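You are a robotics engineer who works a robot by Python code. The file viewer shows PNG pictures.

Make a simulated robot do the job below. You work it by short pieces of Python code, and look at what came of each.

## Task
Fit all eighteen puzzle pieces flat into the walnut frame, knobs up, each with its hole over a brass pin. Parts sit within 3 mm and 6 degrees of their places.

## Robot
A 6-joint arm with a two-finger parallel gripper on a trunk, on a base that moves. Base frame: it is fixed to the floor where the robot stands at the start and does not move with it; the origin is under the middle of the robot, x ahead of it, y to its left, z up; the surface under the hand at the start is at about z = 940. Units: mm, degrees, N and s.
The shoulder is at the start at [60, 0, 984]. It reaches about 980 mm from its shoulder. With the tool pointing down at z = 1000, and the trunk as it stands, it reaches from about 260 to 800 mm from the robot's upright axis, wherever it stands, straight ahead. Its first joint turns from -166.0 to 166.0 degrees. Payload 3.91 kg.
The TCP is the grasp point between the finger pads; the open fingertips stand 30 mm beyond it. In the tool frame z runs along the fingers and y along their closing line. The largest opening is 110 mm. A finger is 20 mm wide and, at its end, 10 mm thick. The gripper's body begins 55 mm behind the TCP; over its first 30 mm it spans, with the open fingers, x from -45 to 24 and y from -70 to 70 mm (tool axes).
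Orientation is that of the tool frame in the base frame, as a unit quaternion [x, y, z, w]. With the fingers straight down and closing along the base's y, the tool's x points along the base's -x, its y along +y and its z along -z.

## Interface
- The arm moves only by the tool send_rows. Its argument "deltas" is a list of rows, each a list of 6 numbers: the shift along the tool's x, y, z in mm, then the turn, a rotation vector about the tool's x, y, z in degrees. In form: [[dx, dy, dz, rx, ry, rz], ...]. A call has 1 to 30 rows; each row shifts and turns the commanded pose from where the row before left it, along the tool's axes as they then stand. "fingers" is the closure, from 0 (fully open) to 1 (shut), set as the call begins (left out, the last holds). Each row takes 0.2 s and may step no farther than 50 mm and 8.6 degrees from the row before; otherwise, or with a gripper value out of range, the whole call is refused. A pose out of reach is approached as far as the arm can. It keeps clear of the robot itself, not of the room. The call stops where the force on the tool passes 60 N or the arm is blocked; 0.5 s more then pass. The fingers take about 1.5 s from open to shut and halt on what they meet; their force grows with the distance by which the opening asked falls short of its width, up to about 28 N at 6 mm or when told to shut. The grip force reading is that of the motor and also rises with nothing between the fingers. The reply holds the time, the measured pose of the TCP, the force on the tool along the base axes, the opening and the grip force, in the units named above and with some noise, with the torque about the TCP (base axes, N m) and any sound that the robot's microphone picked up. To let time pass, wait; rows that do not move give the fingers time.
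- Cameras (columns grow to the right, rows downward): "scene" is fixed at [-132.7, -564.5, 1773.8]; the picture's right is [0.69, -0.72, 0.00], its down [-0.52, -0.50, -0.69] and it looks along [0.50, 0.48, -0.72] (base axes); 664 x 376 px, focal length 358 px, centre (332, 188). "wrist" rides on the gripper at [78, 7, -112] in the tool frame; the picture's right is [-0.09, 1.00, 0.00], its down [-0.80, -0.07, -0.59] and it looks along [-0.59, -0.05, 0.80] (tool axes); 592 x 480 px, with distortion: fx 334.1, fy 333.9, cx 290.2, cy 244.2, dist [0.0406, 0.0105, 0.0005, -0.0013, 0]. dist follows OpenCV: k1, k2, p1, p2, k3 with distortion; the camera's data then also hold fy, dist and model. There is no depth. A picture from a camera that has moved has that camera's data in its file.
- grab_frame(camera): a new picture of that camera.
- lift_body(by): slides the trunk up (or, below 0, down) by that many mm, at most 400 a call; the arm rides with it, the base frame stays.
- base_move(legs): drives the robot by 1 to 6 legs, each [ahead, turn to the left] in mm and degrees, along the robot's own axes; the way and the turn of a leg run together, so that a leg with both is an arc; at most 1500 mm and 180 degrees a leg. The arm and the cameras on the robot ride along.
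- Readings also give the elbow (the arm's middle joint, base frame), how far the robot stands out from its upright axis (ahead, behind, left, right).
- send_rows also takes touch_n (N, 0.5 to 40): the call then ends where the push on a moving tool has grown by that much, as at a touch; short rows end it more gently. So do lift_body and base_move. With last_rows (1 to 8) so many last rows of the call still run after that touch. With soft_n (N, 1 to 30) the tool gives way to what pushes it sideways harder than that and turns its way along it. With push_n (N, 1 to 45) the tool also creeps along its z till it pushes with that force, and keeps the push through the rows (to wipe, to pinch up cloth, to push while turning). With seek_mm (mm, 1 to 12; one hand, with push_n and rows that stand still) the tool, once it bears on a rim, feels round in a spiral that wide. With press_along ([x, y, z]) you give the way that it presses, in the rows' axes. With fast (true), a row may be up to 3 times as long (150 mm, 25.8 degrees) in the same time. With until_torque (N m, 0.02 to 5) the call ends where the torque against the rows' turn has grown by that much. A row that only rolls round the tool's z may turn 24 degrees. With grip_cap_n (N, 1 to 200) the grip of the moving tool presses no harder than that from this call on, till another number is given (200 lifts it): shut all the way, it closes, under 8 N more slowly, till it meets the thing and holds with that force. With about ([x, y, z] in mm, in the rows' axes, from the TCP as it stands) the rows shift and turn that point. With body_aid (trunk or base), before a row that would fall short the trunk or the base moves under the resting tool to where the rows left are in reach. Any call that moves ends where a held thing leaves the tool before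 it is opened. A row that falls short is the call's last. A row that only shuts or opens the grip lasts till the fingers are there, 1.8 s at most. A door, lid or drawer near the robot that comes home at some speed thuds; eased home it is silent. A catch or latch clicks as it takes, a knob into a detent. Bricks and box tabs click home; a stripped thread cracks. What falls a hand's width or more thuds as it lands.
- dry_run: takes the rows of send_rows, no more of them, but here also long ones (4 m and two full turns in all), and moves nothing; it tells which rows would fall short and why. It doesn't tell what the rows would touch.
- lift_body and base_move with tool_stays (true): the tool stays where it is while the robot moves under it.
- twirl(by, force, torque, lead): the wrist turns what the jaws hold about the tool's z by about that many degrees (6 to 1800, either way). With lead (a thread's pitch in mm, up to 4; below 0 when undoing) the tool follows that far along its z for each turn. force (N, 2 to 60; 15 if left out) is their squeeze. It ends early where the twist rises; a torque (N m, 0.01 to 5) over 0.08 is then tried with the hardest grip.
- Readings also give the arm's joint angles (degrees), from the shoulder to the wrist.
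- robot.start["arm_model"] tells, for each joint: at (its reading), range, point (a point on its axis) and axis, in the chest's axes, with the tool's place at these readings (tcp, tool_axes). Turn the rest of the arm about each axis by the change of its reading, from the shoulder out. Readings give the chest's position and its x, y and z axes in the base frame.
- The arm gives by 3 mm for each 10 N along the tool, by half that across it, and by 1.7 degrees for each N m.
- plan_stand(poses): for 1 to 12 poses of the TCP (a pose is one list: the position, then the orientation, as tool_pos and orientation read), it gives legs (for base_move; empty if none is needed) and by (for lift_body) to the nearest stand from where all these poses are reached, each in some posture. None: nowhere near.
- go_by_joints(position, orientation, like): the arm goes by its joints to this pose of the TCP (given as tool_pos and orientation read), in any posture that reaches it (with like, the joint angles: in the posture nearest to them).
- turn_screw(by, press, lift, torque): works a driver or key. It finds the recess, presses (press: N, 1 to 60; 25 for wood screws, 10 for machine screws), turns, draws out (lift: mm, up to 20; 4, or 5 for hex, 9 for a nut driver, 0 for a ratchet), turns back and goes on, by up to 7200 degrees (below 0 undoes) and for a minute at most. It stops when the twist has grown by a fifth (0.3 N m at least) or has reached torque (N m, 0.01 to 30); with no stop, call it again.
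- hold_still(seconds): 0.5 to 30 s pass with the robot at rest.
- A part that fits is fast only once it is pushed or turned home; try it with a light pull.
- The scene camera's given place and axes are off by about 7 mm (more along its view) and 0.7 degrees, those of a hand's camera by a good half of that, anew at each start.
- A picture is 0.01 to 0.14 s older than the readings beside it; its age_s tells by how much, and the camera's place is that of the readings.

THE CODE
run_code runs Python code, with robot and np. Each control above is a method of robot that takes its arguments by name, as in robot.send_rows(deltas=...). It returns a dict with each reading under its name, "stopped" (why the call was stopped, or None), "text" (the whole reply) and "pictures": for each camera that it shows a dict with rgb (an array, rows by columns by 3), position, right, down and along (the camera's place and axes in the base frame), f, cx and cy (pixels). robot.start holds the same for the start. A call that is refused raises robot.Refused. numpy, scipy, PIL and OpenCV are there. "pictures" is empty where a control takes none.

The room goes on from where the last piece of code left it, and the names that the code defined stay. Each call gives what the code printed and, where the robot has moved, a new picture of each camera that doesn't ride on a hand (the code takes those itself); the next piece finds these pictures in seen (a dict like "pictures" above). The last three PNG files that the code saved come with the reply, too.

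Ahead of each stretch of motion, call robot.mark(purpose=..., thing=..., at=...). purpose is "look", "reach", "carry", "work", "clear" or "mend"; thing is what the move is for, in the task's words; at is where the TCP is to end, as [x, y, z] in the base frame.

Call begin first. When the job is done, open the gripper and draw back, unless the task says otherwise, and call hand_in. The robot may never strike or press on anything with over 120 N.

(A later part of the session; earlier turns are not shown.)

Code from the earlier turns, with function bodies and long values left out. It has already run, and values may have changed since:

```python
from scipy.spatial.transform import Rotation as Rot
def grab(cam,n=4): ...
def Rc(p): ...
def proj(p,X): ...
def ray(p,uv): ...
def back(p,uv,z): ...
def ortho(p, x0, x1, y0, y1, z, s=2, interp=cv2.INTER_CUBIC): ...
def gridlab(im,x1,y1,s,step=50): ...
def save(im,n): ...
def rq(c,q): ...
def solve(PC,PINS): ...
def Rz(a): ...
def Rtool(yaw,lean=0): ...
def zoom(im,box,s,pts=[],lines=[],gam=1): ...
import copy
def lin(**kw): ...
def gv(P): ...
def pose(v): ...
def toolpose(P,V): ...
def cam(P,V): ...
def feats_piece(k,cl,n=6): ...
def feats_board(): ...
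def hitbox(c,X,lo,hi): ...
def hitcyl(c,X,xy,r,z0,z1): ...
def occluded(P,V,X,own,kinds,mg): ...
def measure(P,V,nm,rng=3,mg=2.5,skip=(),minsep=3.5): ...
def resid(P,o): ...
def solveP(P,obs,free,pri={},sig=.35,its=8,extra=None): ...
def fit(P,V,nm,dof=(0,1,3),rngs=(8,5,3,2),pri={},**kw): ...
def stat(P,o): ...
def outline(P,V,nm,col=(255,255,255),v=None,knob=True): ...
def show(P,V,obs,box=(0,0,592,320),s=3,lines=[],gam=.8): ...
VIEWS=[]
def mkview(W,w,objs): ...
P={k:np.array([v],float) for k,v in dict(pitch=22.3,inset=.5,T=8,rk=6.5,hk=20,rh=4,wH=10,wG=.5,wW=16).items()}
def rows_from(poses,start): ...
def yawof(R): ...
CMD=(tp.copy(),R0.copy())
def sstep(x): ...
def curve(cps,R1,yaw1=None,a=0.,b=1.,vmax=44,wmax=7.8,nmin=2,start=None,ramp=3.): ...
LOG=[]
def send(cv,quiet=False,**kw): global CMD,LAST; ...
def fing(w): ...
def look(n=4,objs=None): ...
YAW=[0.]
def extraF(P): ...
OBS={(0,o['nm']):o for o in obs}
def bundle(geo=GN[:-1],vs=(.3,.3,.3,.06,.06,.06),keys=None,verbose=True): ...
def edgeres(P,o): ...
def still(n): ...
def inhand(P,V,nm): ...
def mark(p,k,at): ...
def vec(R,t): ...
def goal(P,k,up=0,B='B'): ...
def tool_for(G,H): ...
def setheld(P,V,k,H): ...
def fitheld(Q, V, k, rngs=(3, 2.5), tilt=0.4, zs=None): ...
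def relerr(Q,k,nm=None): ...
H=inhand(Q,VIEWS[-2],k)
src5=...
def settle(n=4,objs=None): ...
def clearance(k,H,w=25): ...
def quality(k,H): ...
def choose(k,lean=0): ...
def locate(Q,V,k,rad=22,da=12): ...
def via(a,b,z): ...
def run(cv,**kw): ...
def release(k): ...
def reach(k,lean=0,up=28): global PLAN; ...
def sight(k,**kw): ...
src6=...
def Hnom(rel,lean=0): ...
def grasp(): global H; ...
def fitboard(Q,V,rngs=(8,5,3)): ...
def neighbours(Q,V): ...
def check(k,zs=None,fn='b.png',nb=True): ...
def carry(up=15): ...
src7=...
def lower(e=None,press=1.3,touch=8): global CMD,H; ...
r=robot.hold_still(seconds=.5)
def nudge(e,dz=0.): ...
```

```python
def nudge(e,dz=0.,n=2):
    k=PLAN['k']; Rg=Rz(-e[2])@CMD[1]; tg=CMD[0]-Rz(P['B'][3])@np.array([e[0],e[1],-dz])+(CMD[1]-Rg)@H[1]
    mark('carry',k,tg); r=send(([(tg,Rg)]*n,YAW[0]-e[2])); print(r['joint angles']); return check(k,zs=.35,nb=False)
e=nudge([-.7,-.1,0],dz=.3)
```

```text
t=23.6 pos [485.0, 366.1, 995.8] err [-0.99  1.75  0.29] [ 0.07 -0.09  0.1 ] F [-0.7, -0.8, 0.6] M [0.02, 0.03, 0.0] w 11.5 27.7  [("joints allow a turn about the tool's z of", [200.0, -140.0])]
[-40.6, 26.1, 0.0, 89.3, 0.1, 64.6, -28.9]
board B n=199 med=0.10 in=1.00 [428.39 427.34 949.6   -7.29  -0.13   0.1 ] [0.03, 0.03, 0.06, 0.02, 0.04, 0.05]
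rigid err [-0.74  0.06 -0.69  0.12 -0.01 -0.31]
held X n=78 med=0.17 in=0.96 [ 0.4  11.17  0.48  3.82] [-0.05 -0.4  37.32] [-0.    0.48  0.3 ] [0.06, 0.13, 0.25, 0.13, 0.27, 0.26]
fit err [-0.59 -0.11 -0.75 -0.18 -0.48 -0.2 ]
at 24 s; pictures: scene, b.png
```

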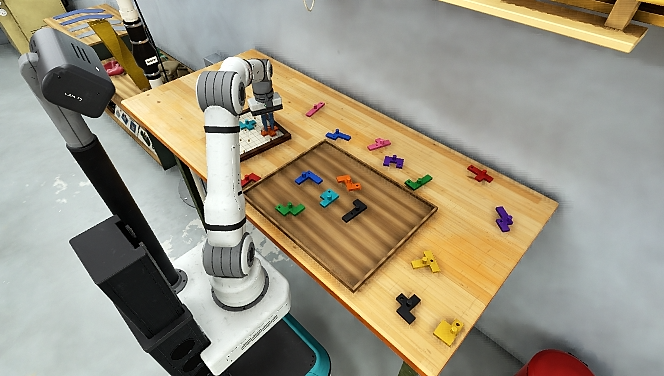

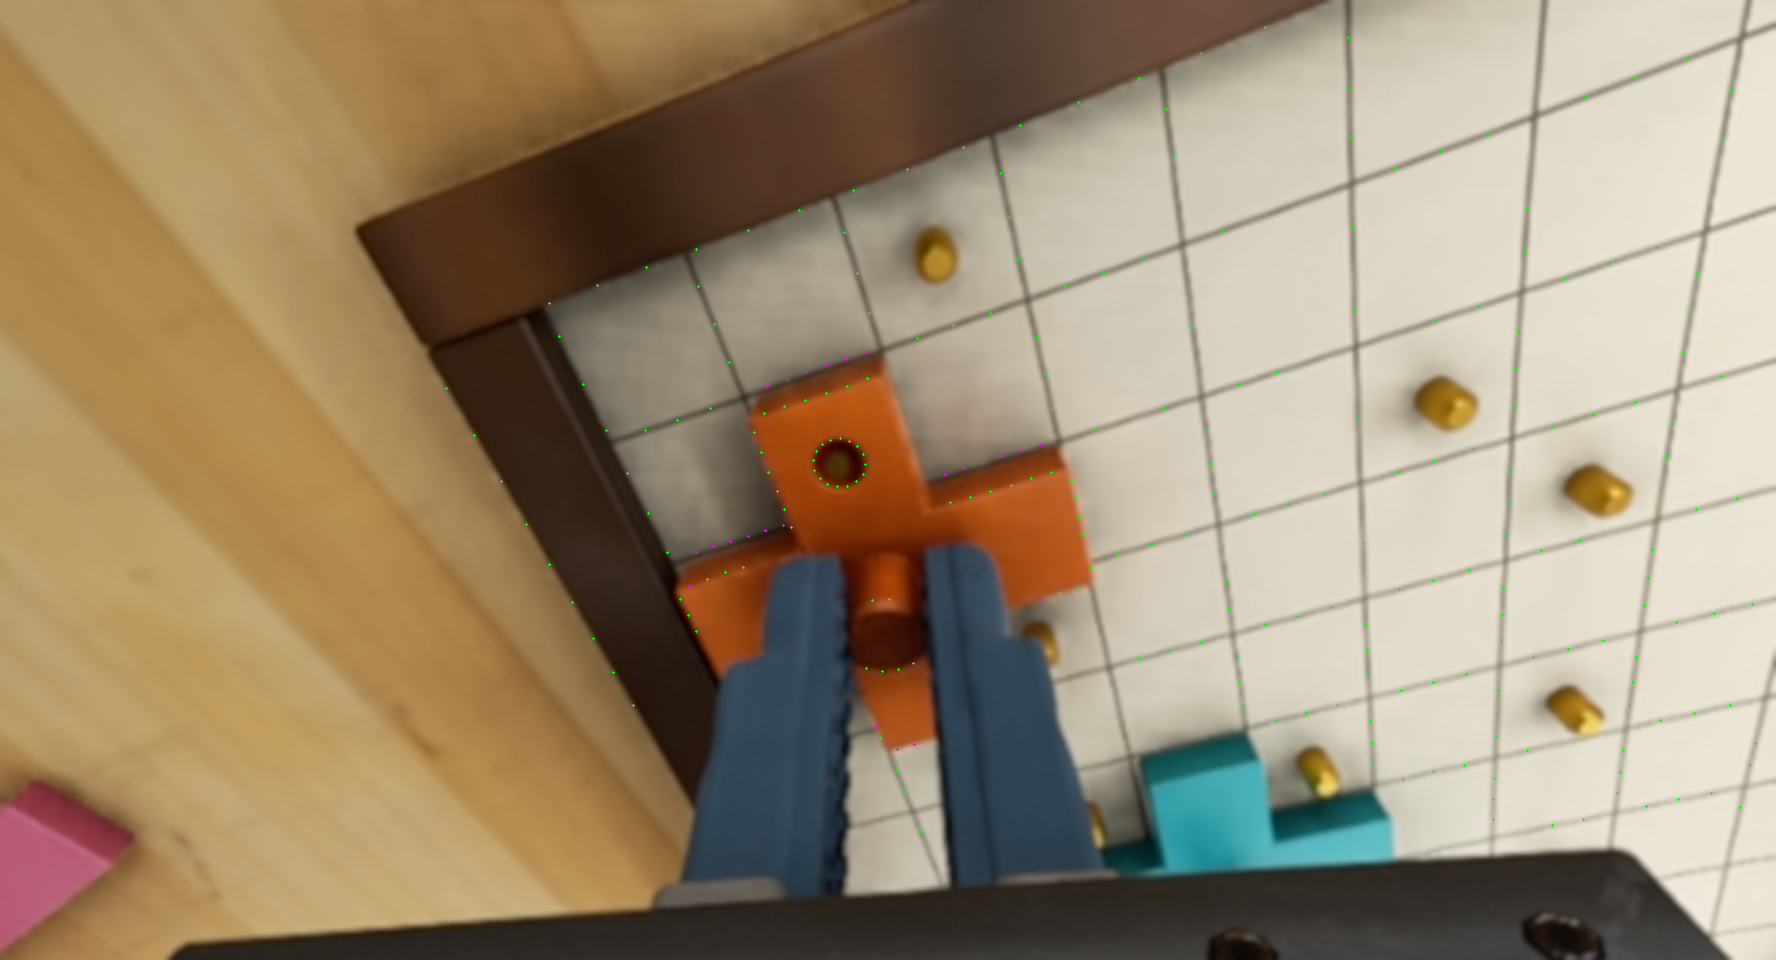

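```python
e=nudge([-.6,.1,0],dz=.2)
```

```text
t=24.1 pos [485.5, 365.7, 995.8] err [-1.07  1.53  0.09] [ 0.16 -0.03  0.1 ] F [0.2, 0.2, -0.4] M [0.0, -0.02, 0.01] w 11.5 28.0  [("joints allow a turn about the tool's z of", [200.0, -140.0])]
[-40.5, 26.1, 0.0, 89.3, 0.1, 64.6, -29.0]
board B n=196 med=0.10 in=0.99 [427.85 427.02 949.77  -7.28  -0.13   0.11] [0.03, 0.03, 0.06, 0.02, 0.04, 0.05]
rigid err [ 0.33  0.37 -0.64  0.12  0.04 -0.31]
held X n=80 med=0.18 in=0.96 [ 0.17 11.46  0.61  3.8 ] [ 0.17  0.05 36.87] [-0.08  1.    0.  ] [0.06, 0.13, 0.25, 0.12, 0.25, 0.24]
fit err [-0.02  0.09 -0.26  0.13 -0.92 -0.  ]
at 24 s; pictures: scene, b.png
```

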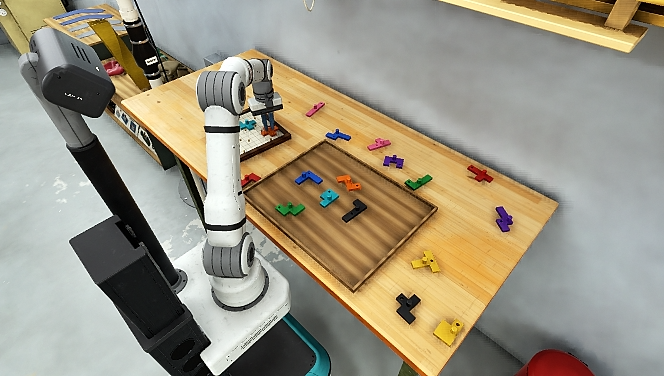

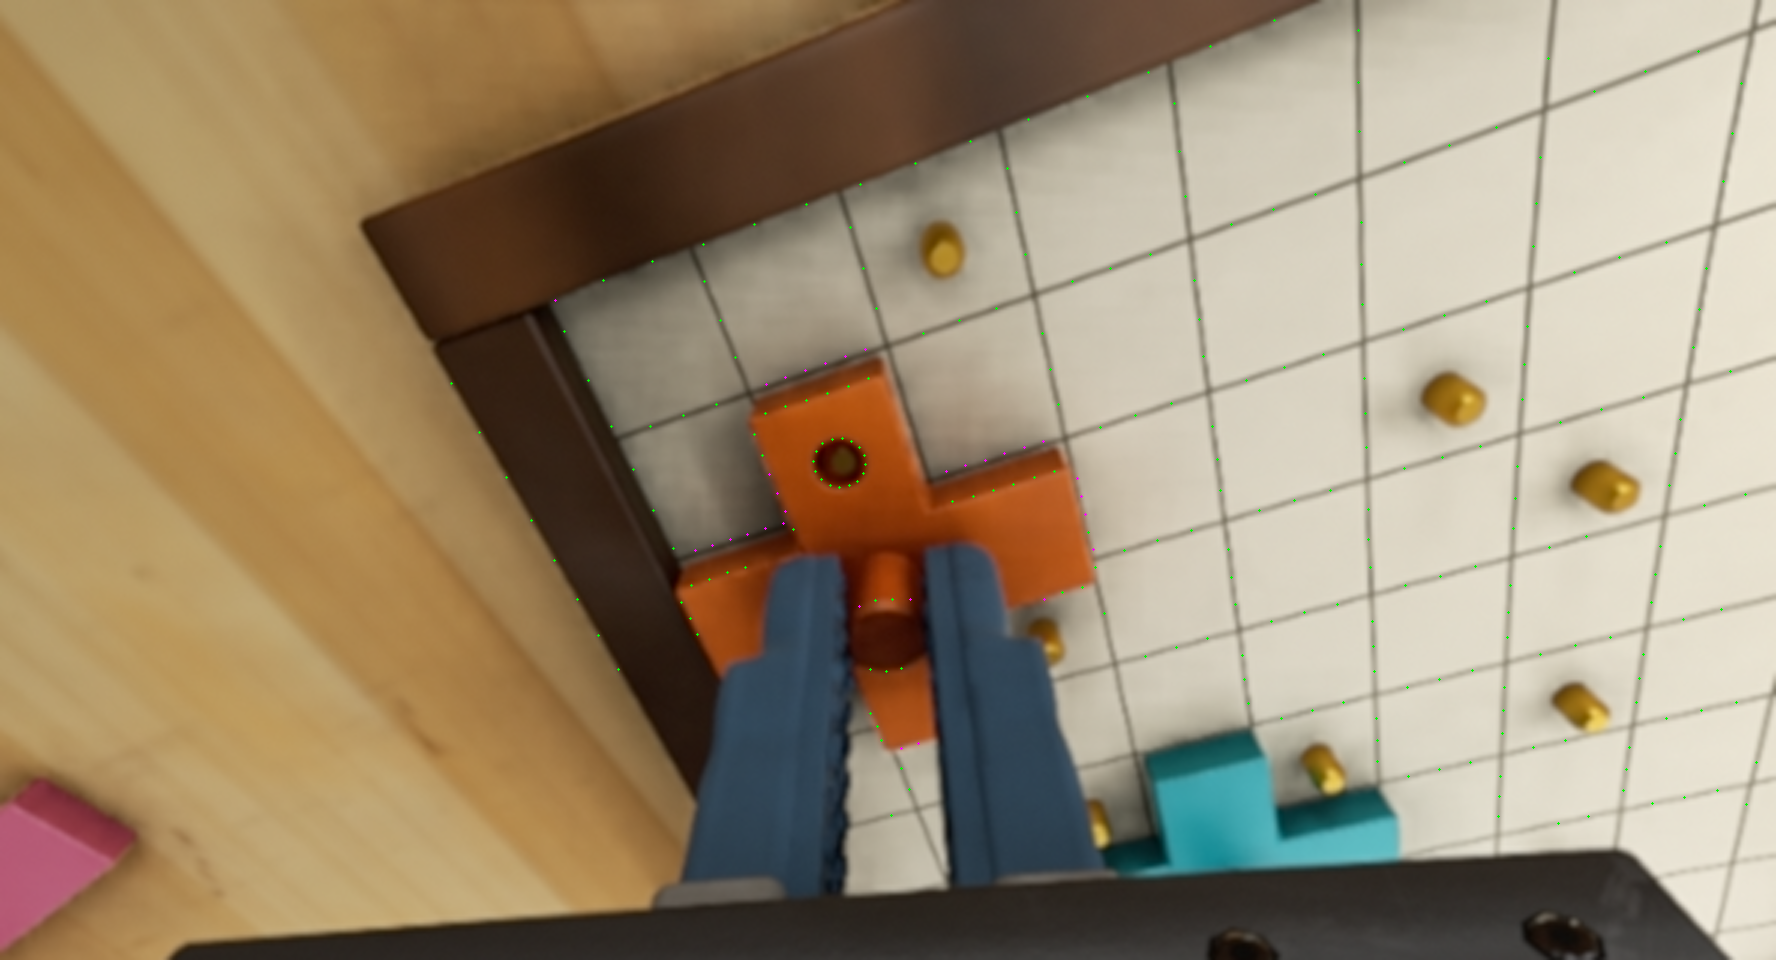

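```python
src6=src6.replace("mark('carry',k,tg-[0,0,up]); run(cv)","cv=(cv[0]+[cv[0][-1]]*min(2,30-len(cv[0])),cv[1]); mark('carry',k,tg-[0,0,up]); run(cv)")
exec(src6)
P['B'][:4]=[427.5,426.9,949.8,-7.32]
def fetch(k,lean=0,up=15):
    if not reach(k,lean): print('NOT SEEN WELL'); return
    if not grasp(): print('GRIP ODD'); return
    return carry(up)
release('X'); e=fetch('Fk')
```

```text
t=24.9 pos [486.4, 364.8, 996.8] err [-0.17  0.63  1.09] [ 0.16 -0.03  0.1 ] F [-0.6, 0.6, 0.3] M [-0.01, -0.02, 0.0] w 23.8 0.0  [('mean force', [-0.16, 0.38, 0.42]), ("joints allow a turn about the tool's z of", [200.0, -140.0])]
Fk yaw pick/place, clearance, quality [ 70.   -22.32  22.47   0.19]
t=29.9 pos [284.4, -413.3, 1008.9] err [-0.15  0.68  0.4 ] [ 0.   -0.   -0.04] F [0.5, 0.1, 0.2] M [0.02, -0.02, -0.04] w 23.8 0.1  [("joints allow a turn about the tool's z of", [300.0, -40.0])]
seen Fk n=89 med=0.12 in=0.92 [ 285.47 -412.14  944.35   -5.93] shift [ 0.72  1.27 -0.16 -0.93] [0.04, 0.09, 0.22, 0.09]
t=31.0 pos [285.8, -413.7, 980.9] err [ 0.54 -1.    0.55] [ 0.   -0.   -0.04] F [-0.1, 0.2, 0.2] M [0.01, 0.02, 0.01] w 23.8 0.3  [("joints allow a turn about the tool's z of", [300.0, -40.0])]
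t=31.7 pos [285.8, -413.6, 980.7] err [ 0.54 -0.9   0.35] [ 0.   -0.   -0.04] F [0.5, -0.2, 1.1] M [0.0, 0.0, -0.01] w 11.9 27.6  [('mean force', [-0.1, -0.1, -0.23]), ("joints allow a turn about the tool's z of", [300.0, -40.0])]
held Fk n=65 med=0.11 in=0.91 [0.55 9.51 0.4  3.78] [-0.99 -0.2  34.38] moved [0.28 0.2  1.61 0.13 0.06 0.16] [0.07, 0.25, 0.47, 0.1, 0.25, 0.31]
t=37.6 pos [406.5, 441.6, 1007.9] err [ 0.3   0.42 -0.59] [-0.09  0.13  0.11] F [-0.4, 0.4, -1.0] M [0.03, -0.03, 0.01] w 11.9 28.2  [('mean force', [-0.15, 0.31, -1.26]), ("joints allow a turn about the tool's z of", [100.0, -240.0])]
board B n=339 med=0.09 in=1.00 [427.27 425.81 951.64  -7.29   0.1   -0.03] [0.02, 0.02, 0.03, 0.01, 0.03, 0.04]
rigid err [ 0.12  1.16 13.15  0.07  0.02 -0.22]
held Fk n=63 med=0.17 in=0.75 [0.65 9.96 0.53 3.8 ] [-1.32 -0.24 34.4 ] [ 0.47  0.46 -0.02] [0.16, 0.05, 0.27, 0.1, 0.27, 0.27]
fit err [ 0.44  1.05 13.13  0.09 -0.33  0.34]
    Fc n=37 med=0.21 in=0.97 [-0.15 -0.57  0.62] [0.13, 0.09, 0.26]
at 38 s; pictures: scene, a.png, b.png
```

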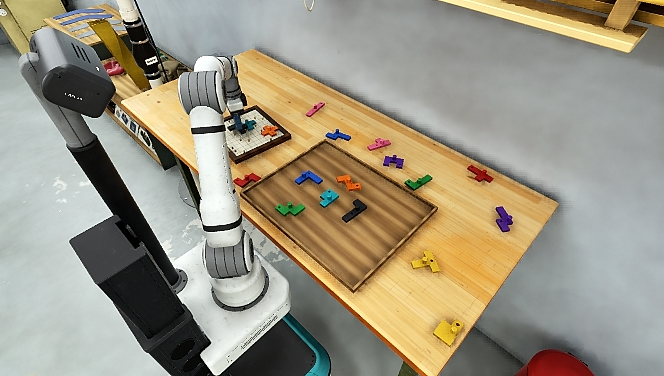

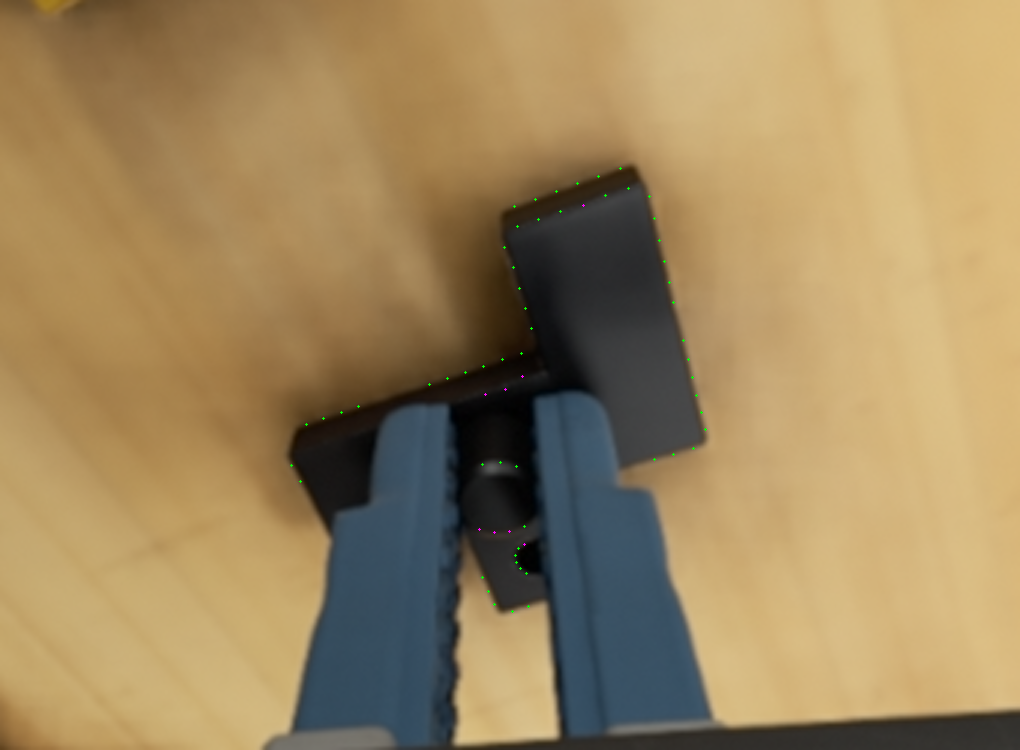

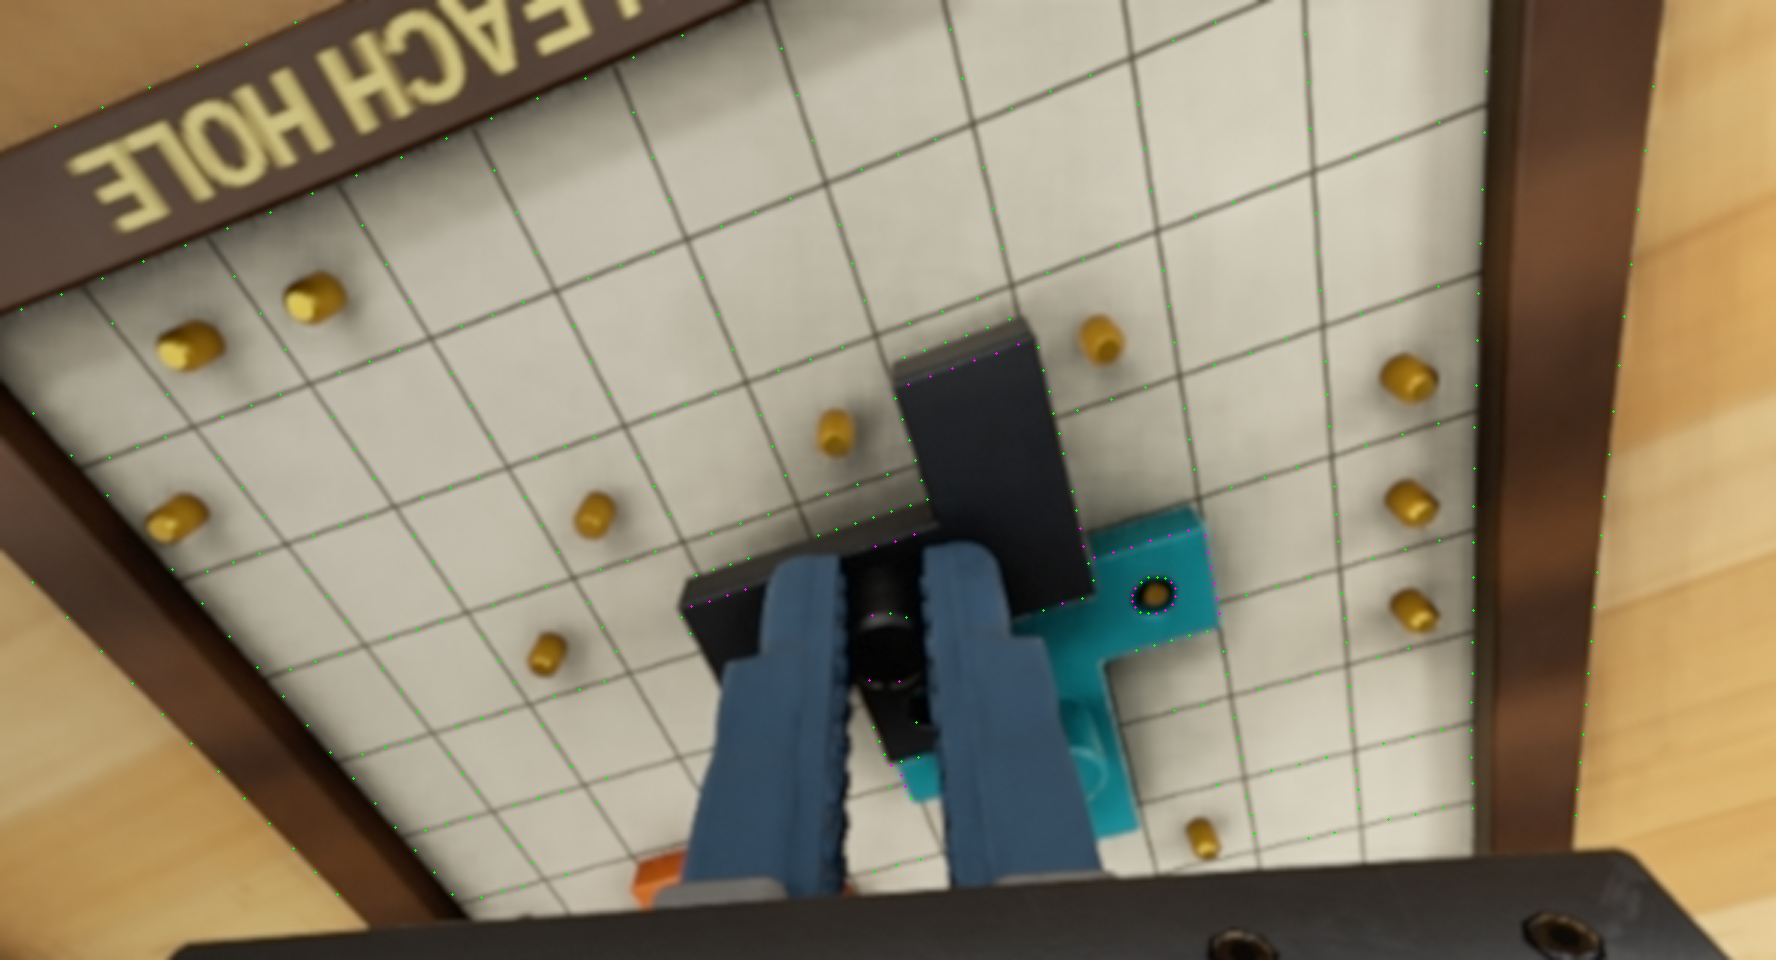

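```python
GAM=1.1
def tests(k,Vs,H):
    for V_ in Vs:
        for skip in[(),('crease',),('crease','ktop','kside')]:
          for fr in [(),('inset',),('inset','T')]:
            Q=copy.deepcopy(P); V2=dict(V_); V2['objs']=[k]; setheld(Q,V2,k,H); v0=Q[k].copy()
            for rng in(3,2.5):
                o=measure(Q,V2,k,rng,skip=skip); sd=solveP(Q,[o],{k:range(4),**{g:(0,) for g in fr}})
            print(V_['id'],len(skip),len(fr),inhand(Q,V2,k)[1],sd[k][2],Q['inset'],Q['T'],stat(Q,o))
print([(v['id'],v['w']) for v in VIEWS])
tests('Fk',VIEWS[-2:],H)
Q=PLAN['Q']; save(show(Q,VIEWS[-1],[PLAN['o']],(200,90,400,280),7,gam=.6),'a.png')
```

```text
[(0, 109.9), (1, 31.9), (2, 31.9), (3, 31.9), (4, 12.0), (5, 11.9), (6, 11.9), (7, 11.9), (8, 23.6), (9, 11.6), (10, 11.5), (11, 11.5), (12, 11.5), (13, 11.5), (14, 11.5), (15, 11.5), (16, 23.8), (17, 11.9), (18, 11.9)]
17 0 0 [-1.23 -0.18 34.92] 0.19 [0.47] [9.3] Fk n=66 med=0.12 in=0.86
17 0 1 [-0.94 -0.2  34.41] 0.36 [0.57] [9.3] Fk n=66 med=0.11 in=0.88
17 0 2 [-0.96 -0.18 34.34] 0.37 [0.59] [9.56] Fk n=66 med=0.12 in=0.88
17 1 0 [-1.22 -0.18 34.91] 0.19 [0.47] [9.3] Fk n=56 med=0.11 in=0.91
17 1 1 [-0.94 -0.2  34.41] 0.37 [0.57] [9.3] Fk n=56 med=0.09 in=0.93
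17 1 2 [-0.98 -0.18 34.37] 0.37 [0.59] [9.56] Fk n=56 med=0.09 in=0.93
17 3 0 [-1.22 -0.18 34.91] 0.19 [0.47] [9.3] Fk n=49 med=0.10 in=0.96
17 3 1 [-0.93 -0.2  34.4 ] 0.37 [0.57] [9.3] Fk n=49 med=0.08 in=0.98
17 3 2 [-0.98 -0.18 34.33] 0.38 [0.6] [9.63] Fk n=49 med=0.10 in=0.98
18 0 0 [-1.66 -0.22 35.5 ] 0.21 [0.47] [9.3] Fk n=67 med=0.27 in=0.75
18 0 1 [-1.07 -0.31 34.41] 0.34 [0.67] [9.3] Fk n=66 med=0.18 in=0.73
18 0 2 [-1.63 -0.13 34.07] 0.33 [0.75] [11.5] Fk n=67 med=0.20 in=0.84
18 1 0 [-1.61 -0.23 35.45] 0.21 [0.47] [9.3] Fk n=54 med=0.15 in=0.94
18 1 1 [-1.07 -0.32 34.47] 0.34 [0.66] [9.3] Fk n=53 med=0.10 in=0.91
18 1 2 [-1.07 -0.32 34.47] 0.34 [0.66] [9.3] Fk n=53 med=0.10 in=0.91
18 3 0 [-1.61 -0.23 35.46] 0.21 [0.47] [9.3] Fk n=47 med=0.14 in=0.96
18 3 1 [-1.07 -0.32 34.48] 0.34 [0.66] [9.3] Fk n=46 med=0.09 in=0.98
18 3 2 [-1.06 -0.32 34.48] 0.35 [0.66] [9.26] Fk n=47 med=0.09 in=0.96
at 38 s; pictures: a.png
```

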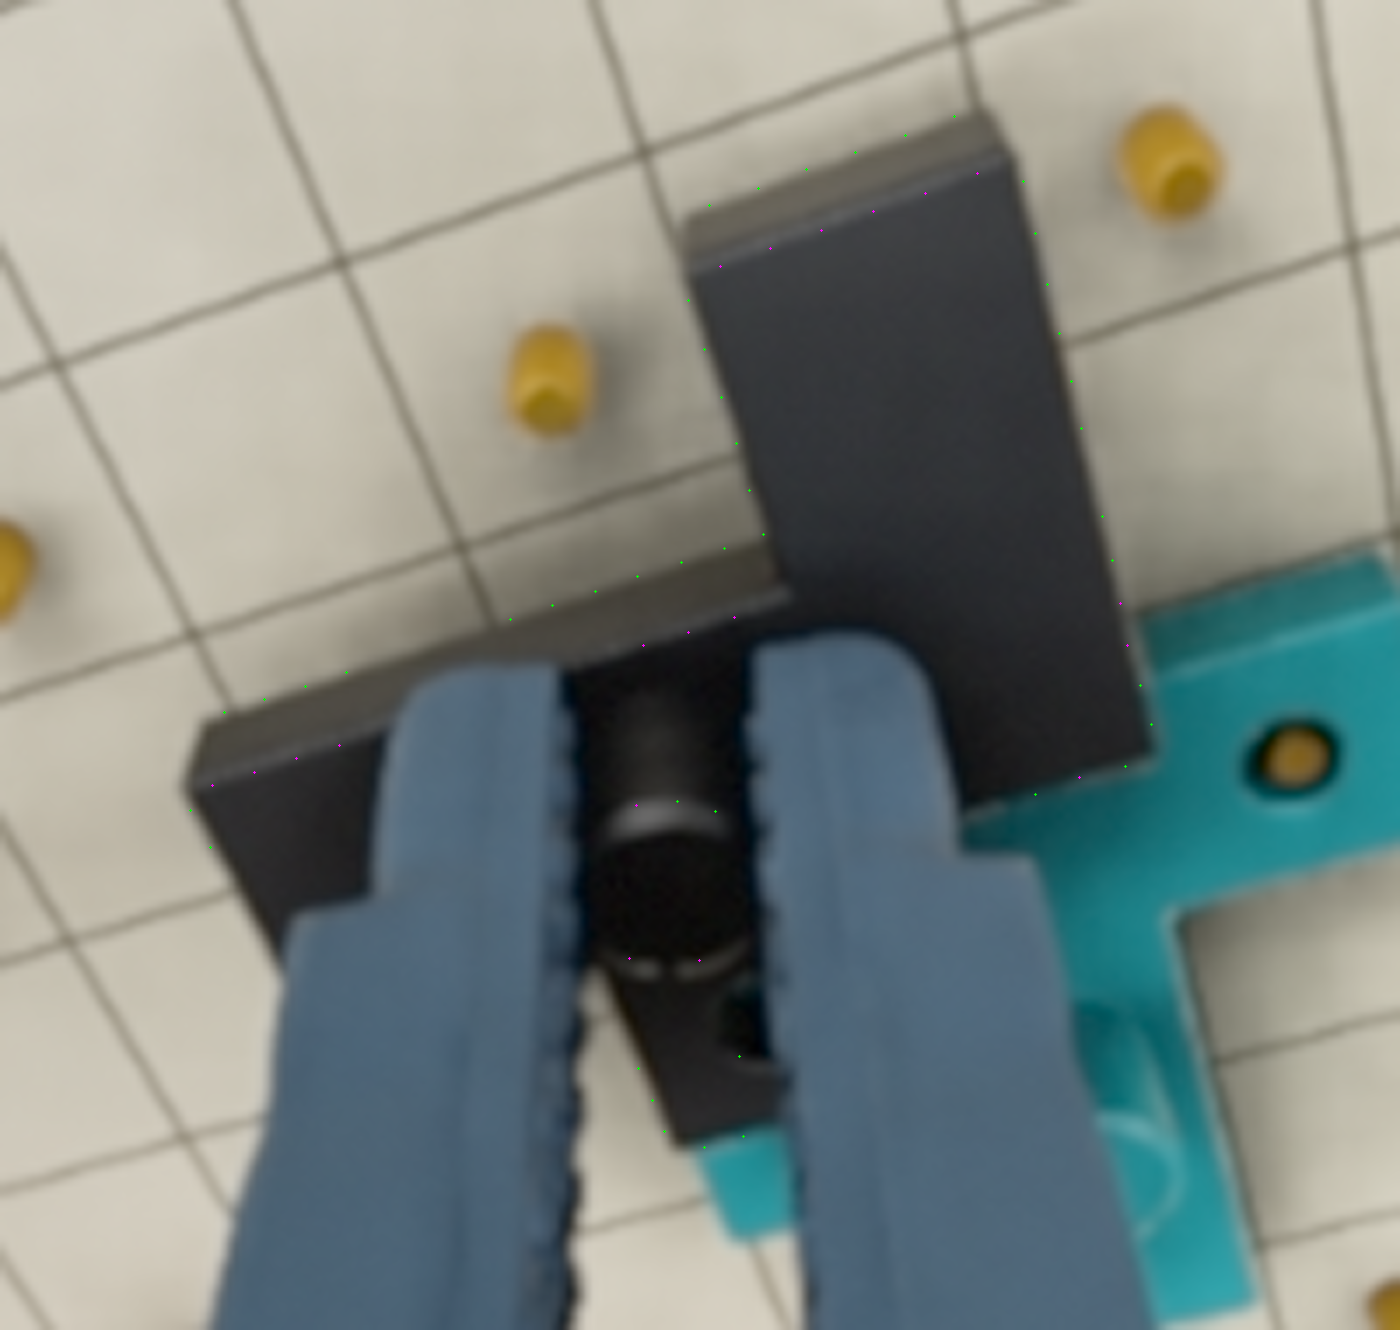

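```python
src8=r'''
def fitheld(Q,V,k,rngs=(3,2.5),tilt=.3,zs=None,skip=()):
    keep={g:Q[g].copy() for g in('inset','T','cr','rh')}; v0=Q[k].copy()
    pri={'inset':(keep['inset'],[.25]),'T':(keep['T'],[.4]),'cr':(keep['cr'],[.5]),'rh':(keep['rh'],[.2]),k:(v0,[9,9,zs or 9,9,tilt,tilt])}
    for rng in rngs:
        o=measure(Q,V,k,rng,skip=skip); o['w'][o['kinds']=='crease']*=.6; o['w'][o['kinds']=='ktop']*=.5; sd=solveP(Q,[o],{k:range(6),**{g:(0,) for g in keep}},pri)
    st=stat(Q,o)+' '+str(np.array([Q[g][0] for g in keep]))
    for g in keep: Q[g]=keep[g]
    return o,sd[k],st
def check(k,zs=None,fn='b.png',nb=True):
    V=settle(); Q=copy.deepcopy(P); setheld(Q,V,k,H); ob=fitboard(Q,V); er=relerr(Q,k); print('rigid err',er); PLAN['Qr']=copy.deepcopy(Q); PLAN['er']=er
    o,sd,st=fitheld(Q,V,k,zs=zs,skip=('bot',) if er[2]<5 else ()); H1=inhand(Q,V,k)
    print('held',st,H1[1],Rot.from_matrix(H1[0]@H[0].T).as_rotvec(degrees=True),sd); print('fit err',relerr(Q,k))
    ns=neighbours(Q,V) if nb else []
    save(show(Q,V,[o,ob]+ns,s=2.5),fn); PLAN.update(V=V,Q=Q,ob=ob,o=o); return relerr(Q,k)
def neighbours(Q,V):
    out=[]
    for j in V['placed']:
        Q2=copy.deepcopy(Q); Q2[j][2]-=.5; o,sd=fit(Q2,V,j,rngs=(2.5,2),skip=('bot','ktop','kside'),mg=0,pri={j:(Q2[j].copy(),[1,1,1,1.5,1,1])})
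        if o is None: continue
        if max(sd[j])<.3: print('   ',stat(Q2,o),relerr(Q2,j)[[0,1,3]],sd[j])
    return out
def lower(e=None,press=.8,touch=8,keepH=False):
    global H,CMD
    k=PLAN['k']; Q=PLAN['Q']; OBS[(PLAN['V']['id'],'B')]=PLAN['ob']
    if not keepH: H=inhand(Q,PLAN['V'],k)
    e=relerr(Q,k) if e is None else np.array(e,float)
    tg=CMD[0]-Rz(Q['B'][3])@e[:3]-[0,0,press]; Rg=Rz(-e[3])@CMD[1]; tg=tg+(CMD[1]-Rg)@H[1]; h=e[2]+press
    zs=[z for z in (h-1.5,h-3.5,h-7.5,h-12) if z>3]+[1.,0.]
    mark('carry',k,tg); r=send(([(tg+[0,0,z],Rg) for z in zs],YAW[0]-e[3]),touch_n=touch)
    if r['stopped']:
        print(r['text']); CMD=(np.r_[tg[:2],r['tool_pos'][2]-1],Rg)
    return check(k,zs=.35,fn='c.png',nb=False)
'''
exec(src8)
Q=PLAN['Q']; setheld(Q,PLAN['V'],'Fk',H); print(fitheld(Q,PLAN['V'],'Fk',zs=.35)[1:],relerr(Q,'Fk'))
e=lower()
```

```text
([0.16, 0.05, 0.26, 0.09, 0.23, 0.24], 'Fk n=67 med=0.09 in=0.91 [0.67 9.55 1.46 3.79]') [ 0.25  1.04 13.12  0.12 -0.13 -0.04]
t=38.9 pos [405.5, 441.0, 995.2] err [-0.32  0.82  0.63] [-0.09  0.13  0.23] F [0.2, 0.2, -0.4] M [-0.01, -0.01, -0.02] w 11.9 28.1  [("joints allow a turn about the tool's z of", [100.0, -240.0])]
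board B n=301 med=0.08 in=1.00 [427.53 426.26 950.82  -7.26   0.04   0.06] [0.02, 0.02, 0.03, 0.01, 0.03, 0.04]
rigid err [-0.24 -0.55  0.    0.15 -0.15 -0.08]
held Fk n=50 med=0.11 in=0.84 [0.14 9.3  0.63 3.78] [-2.13  0.51 34.44] [-0.01  0.14 -0.09] [0.2, 0.05, 0.29, 0.11, 0.25, 0.27]
fit err [ 0.92 -0.02 -0.02  0.24 -0.11  0.06]
at 39 s; pictures: scene, c.png
```

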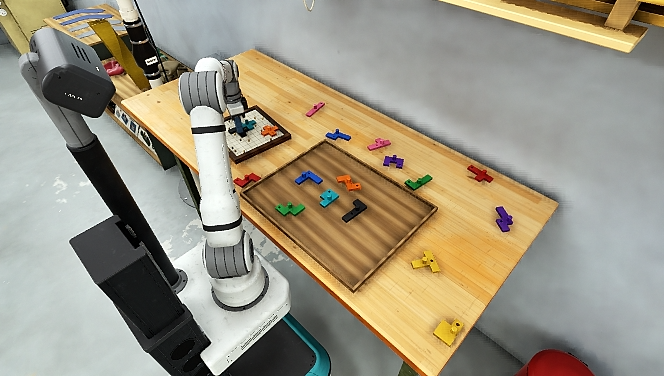

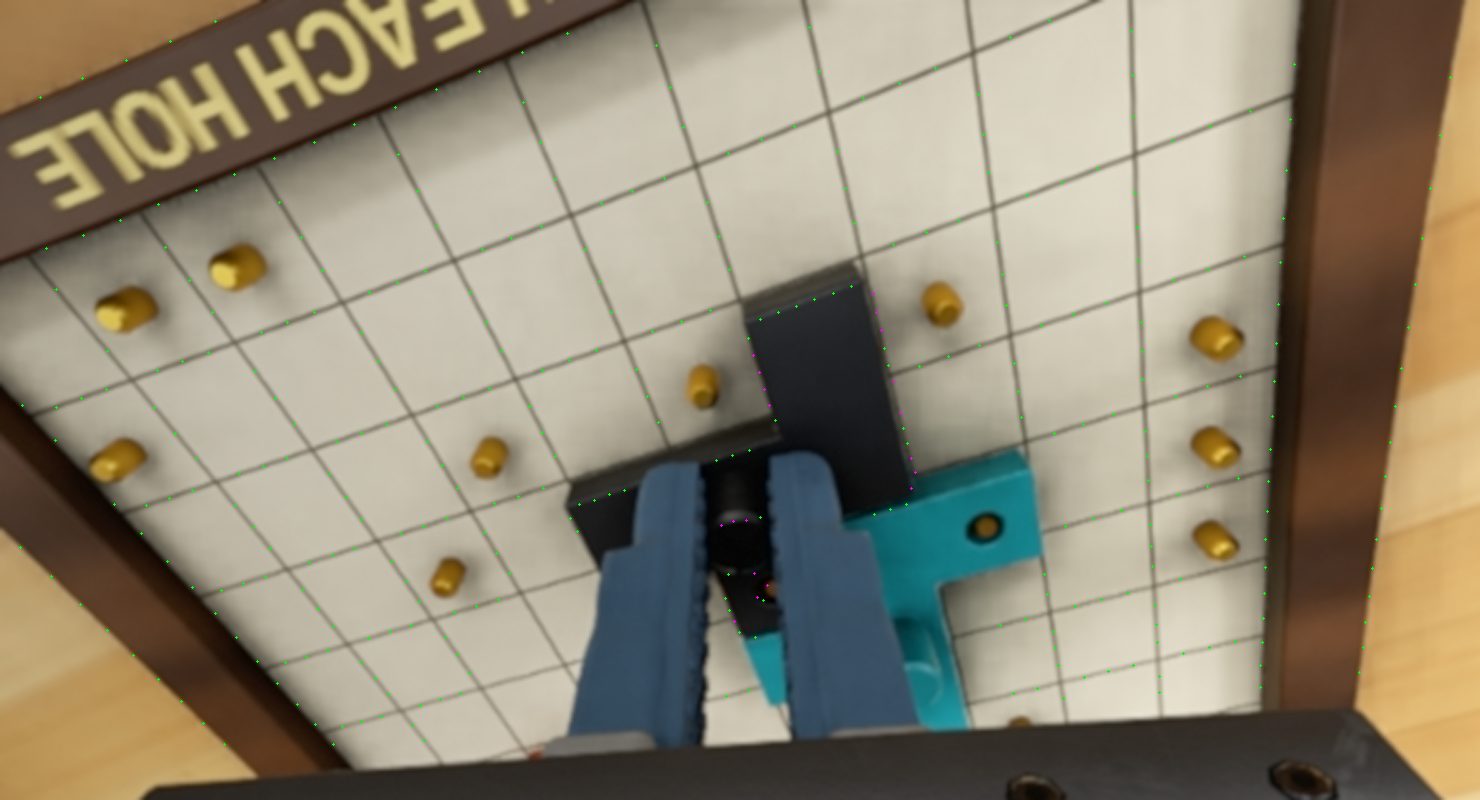

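```python
e=nudge([-.3,-.5,0.1],dz=-.7)
```

```text
t=39.4 pos [405.6, 441.0, 995.1] err [-0.59  0.36  1.23] [0.   0.   0.33] F [-0.3, 0.5, 1.2] M [0.02, 0.03, 0.01] w 11.9 28.0  [("joints allow a turn about the tool's z of", [100.0, -240.0])]
[-51.9, 26.2, 0.0, 89.5, 0.0, 64.3, 73.2]
board B n=301 med=0.09 in=1.00 [427.82 426.49 950.46  -7.26   0.07   0.01] [0.02, 0.02, 0.03, 0.01, 0.03, 0.04]
rigid err [-0.21 -0.28 -0.33  0.15 -0.12  0.01]
held Fk n=48 med=0.13 in=0.81 [0.3  9.3  0.01 3.77] [-2.45  0.37 34.53] [-0.11  0.14 -0.01] [0.2, 0.06, 0.29, 0.12, 0.25, 0.27]
fit err [ 1.22  0.05 -0.44  0.16  0.02  0.12]
at 39 s; pictures: scene, b.png
```

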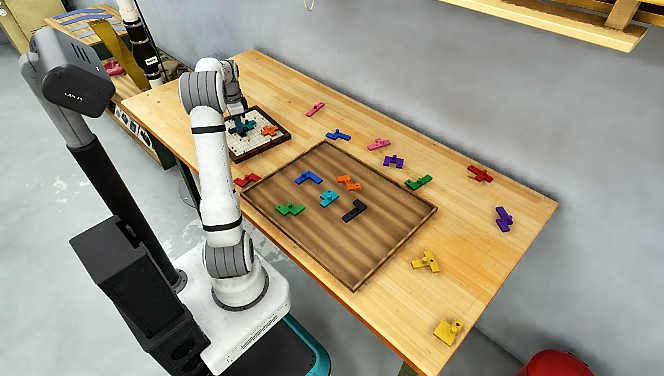

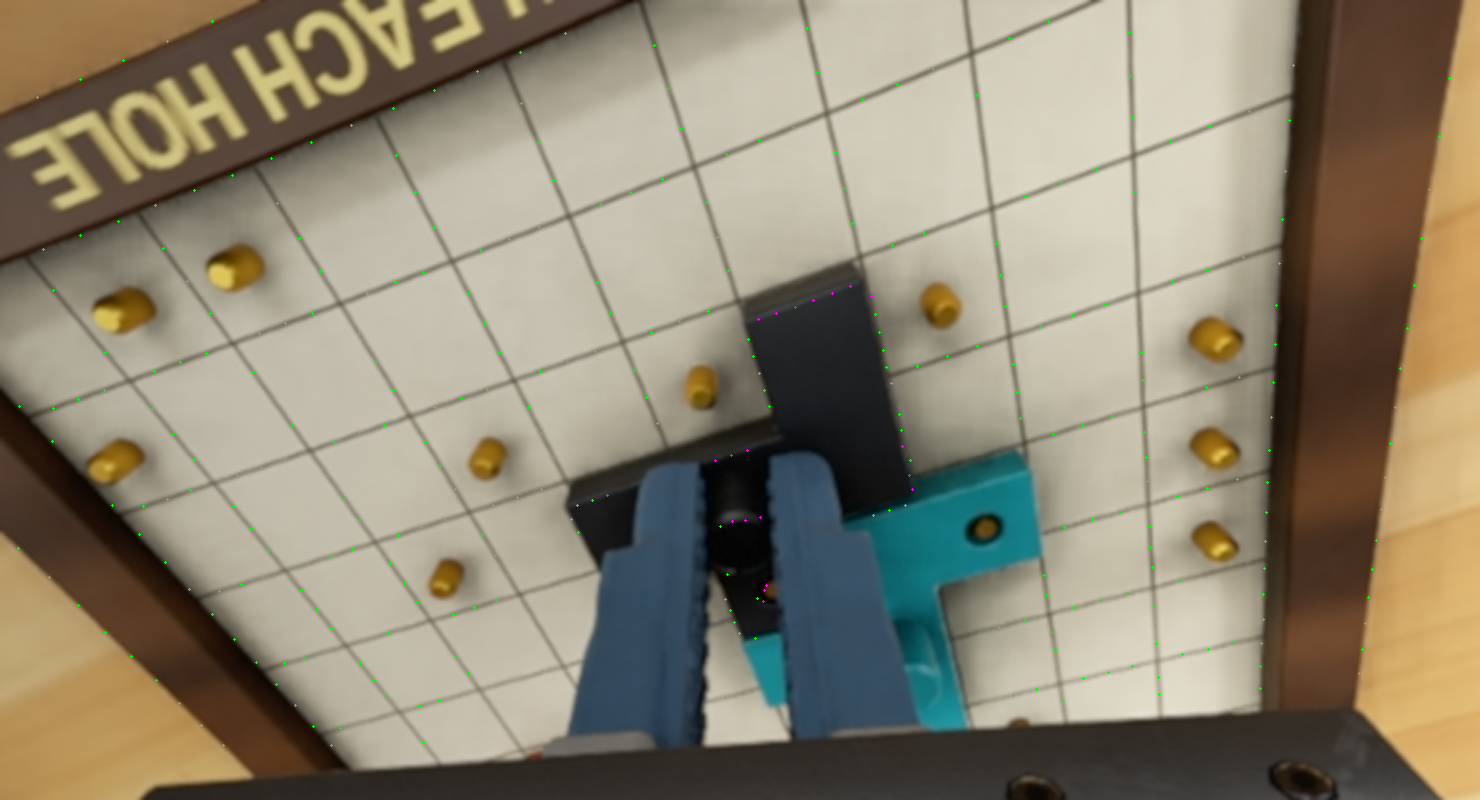

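```python
src8=src8.replace("press=.8,touch=8,keepH=False","press=1.3,touch=8,keepH=False,ff=.5").replace("h=e[2]+press\n","h=e[2]+press\n    u=np.array([tg[0]-60,tg[1],0]); u/=np.linalg.norm(u); tg=tg+ff*u; B0=Q['B'].copy()\n").replace("    return check(k,zs=.35,fn='c.png',nb=False)","    check(k,zs=.35,fn='c.png',nb=False); d=Rz(B0[3])@PLAN['er'][:3]; print('radial %.2f tangential %.2f'%(d@u,np.cross(u,d)[2])); return PLAN['er']")
exec(src8)
src5=src5.replace("o,sd=fit(Q,V,k,dof=range(4),rngs=(3,2.5)); print('seen',stat(Q,o),Q[k][:4],'shift',(Q[k]-P[k])[:4],sd[k])","o,sd=fit(Q,V,k,dof=range(4),rngs=(3,2.5)); r=resid(Q,o); o,sd,st=fitheld(Q,V,k,tilt=.01); print('seen',st,Q[k][:4],'shift',(Q[k]-P[k])[:4],sd)").replace("'a.png'); r=resid(Q,o)","'a.png')")
exec(src5); exec(src6); exec(src8)
P['B'][:4]=[427.4,426.5,950.5,-7.29]
release('Fk'); e=fetch('Lk')
```

```text
t=40.2 pos [404.8, 440.4, 994.3] err [-1.39 -0.24  0.43] [0.   0.   0.21] F [0.3, 0.0, 0.6] M [-0.03, 0.01, -0.04] w 23.9 0.2  [('mean force', [-0.2, -0.32, 1.02]), ("joints allow a turn about the tool's z of", [100.0, -240.0])]
Lk yaw pick/place, clearance, quality [-25.   -29.29  11.84   0.16]
t=44.2 pos [424.7, -124.9, 1015.2] err [0.93 1.14 0.7 ] [ 0.06 -0.25  0.04] F [-0.6, 0.4, 0.3] M [-0.01, 0.02, 0.0] w 23.8 0.0  [("joints allow a turn about the tool's z of", [160.0, -170.0])]
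seen Lk n=74 med=0.11 in=0.93 [0.52 9.08 0.17 3.86] [ 423.96 -127.48  952.15   -3.97] shift [-0.35 -1.19  1.65 -0.97] [0.28, 0.16, 0.64, 0.09, 0.01, 0.01]
t=45.3 pos [423.1, -128.4, 988.7] err [-0.32 -1.17  0.55] [-0.07 -0.34  0.04] F [-0.4, -0.4, -0.2] M [0.0, 0.01, -0.01] w 23.8 0.1  [("joints allow a turn about the tool's z of", [160.0, -170.0])]
t=46.1 pos [423.0, -128.3, 988.5] err [-0.42 -1.07  0.35] [-0.07 -0.34  0.04] F [-0.1, 0.1, -0.2] M [0.0, -0.01, 0.01] w 11.6 28.5  [('mean force', [-0.05, -0.01, 0.46]), ("joints allow a turn about the tool's z of", [160.0, -170.0])]
held Lk n=50 med=0.12 in=0.94 [ 0.61  9.18 -0.02  3.88] [ 0.3  -0.45 35.85] moved [-0.83 -0.08  0.15 -0.74 -0.01 -0.06] [0.29, 0.14, 0.59, 0.12, 0.29, 0.27]
t=50.0 pos [481.1, 320.7, 1010.6] err [ 0.23  0.69 -0.06] [0.14 0.08 0.16] F [0.2, -0.5, -1.0] M [-0.01, 0.0, -0.02] w 11.6 28.2  [('mean force', [0.21, 0.4, -0.51]), ("joints allow a turn about the tool's z of", [100.0, -230.0])]
board B n=106 med=0.12 in=1.00 [428.28 425.54 950.39  -7.3    0.05  -0.01] [0.04, 0.04, 0.13, 0.03, 0.09, 0.09]
rigid err [-1.12  0.97 15.21  0.14  0.15  0.45]
held Lk n=48 med=0.23 in=0.83 [ 0.51  9.31 -0.31  3.68] [ 0.   -0.34 35.99] [ 0.06  0.06 -0.03] [0.19, 0.1, 0.32, 0.16, 0.29, 0.29]
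fit err [-0.8   0.97 15.08  0.17  0.12  0.53]
    X n=68 med=0.26 in=0.90 [0.38 0.28 0.38] [0.04, 0.04, 0.09]
at 50 s; pictures: scene, a.png, b.png
```

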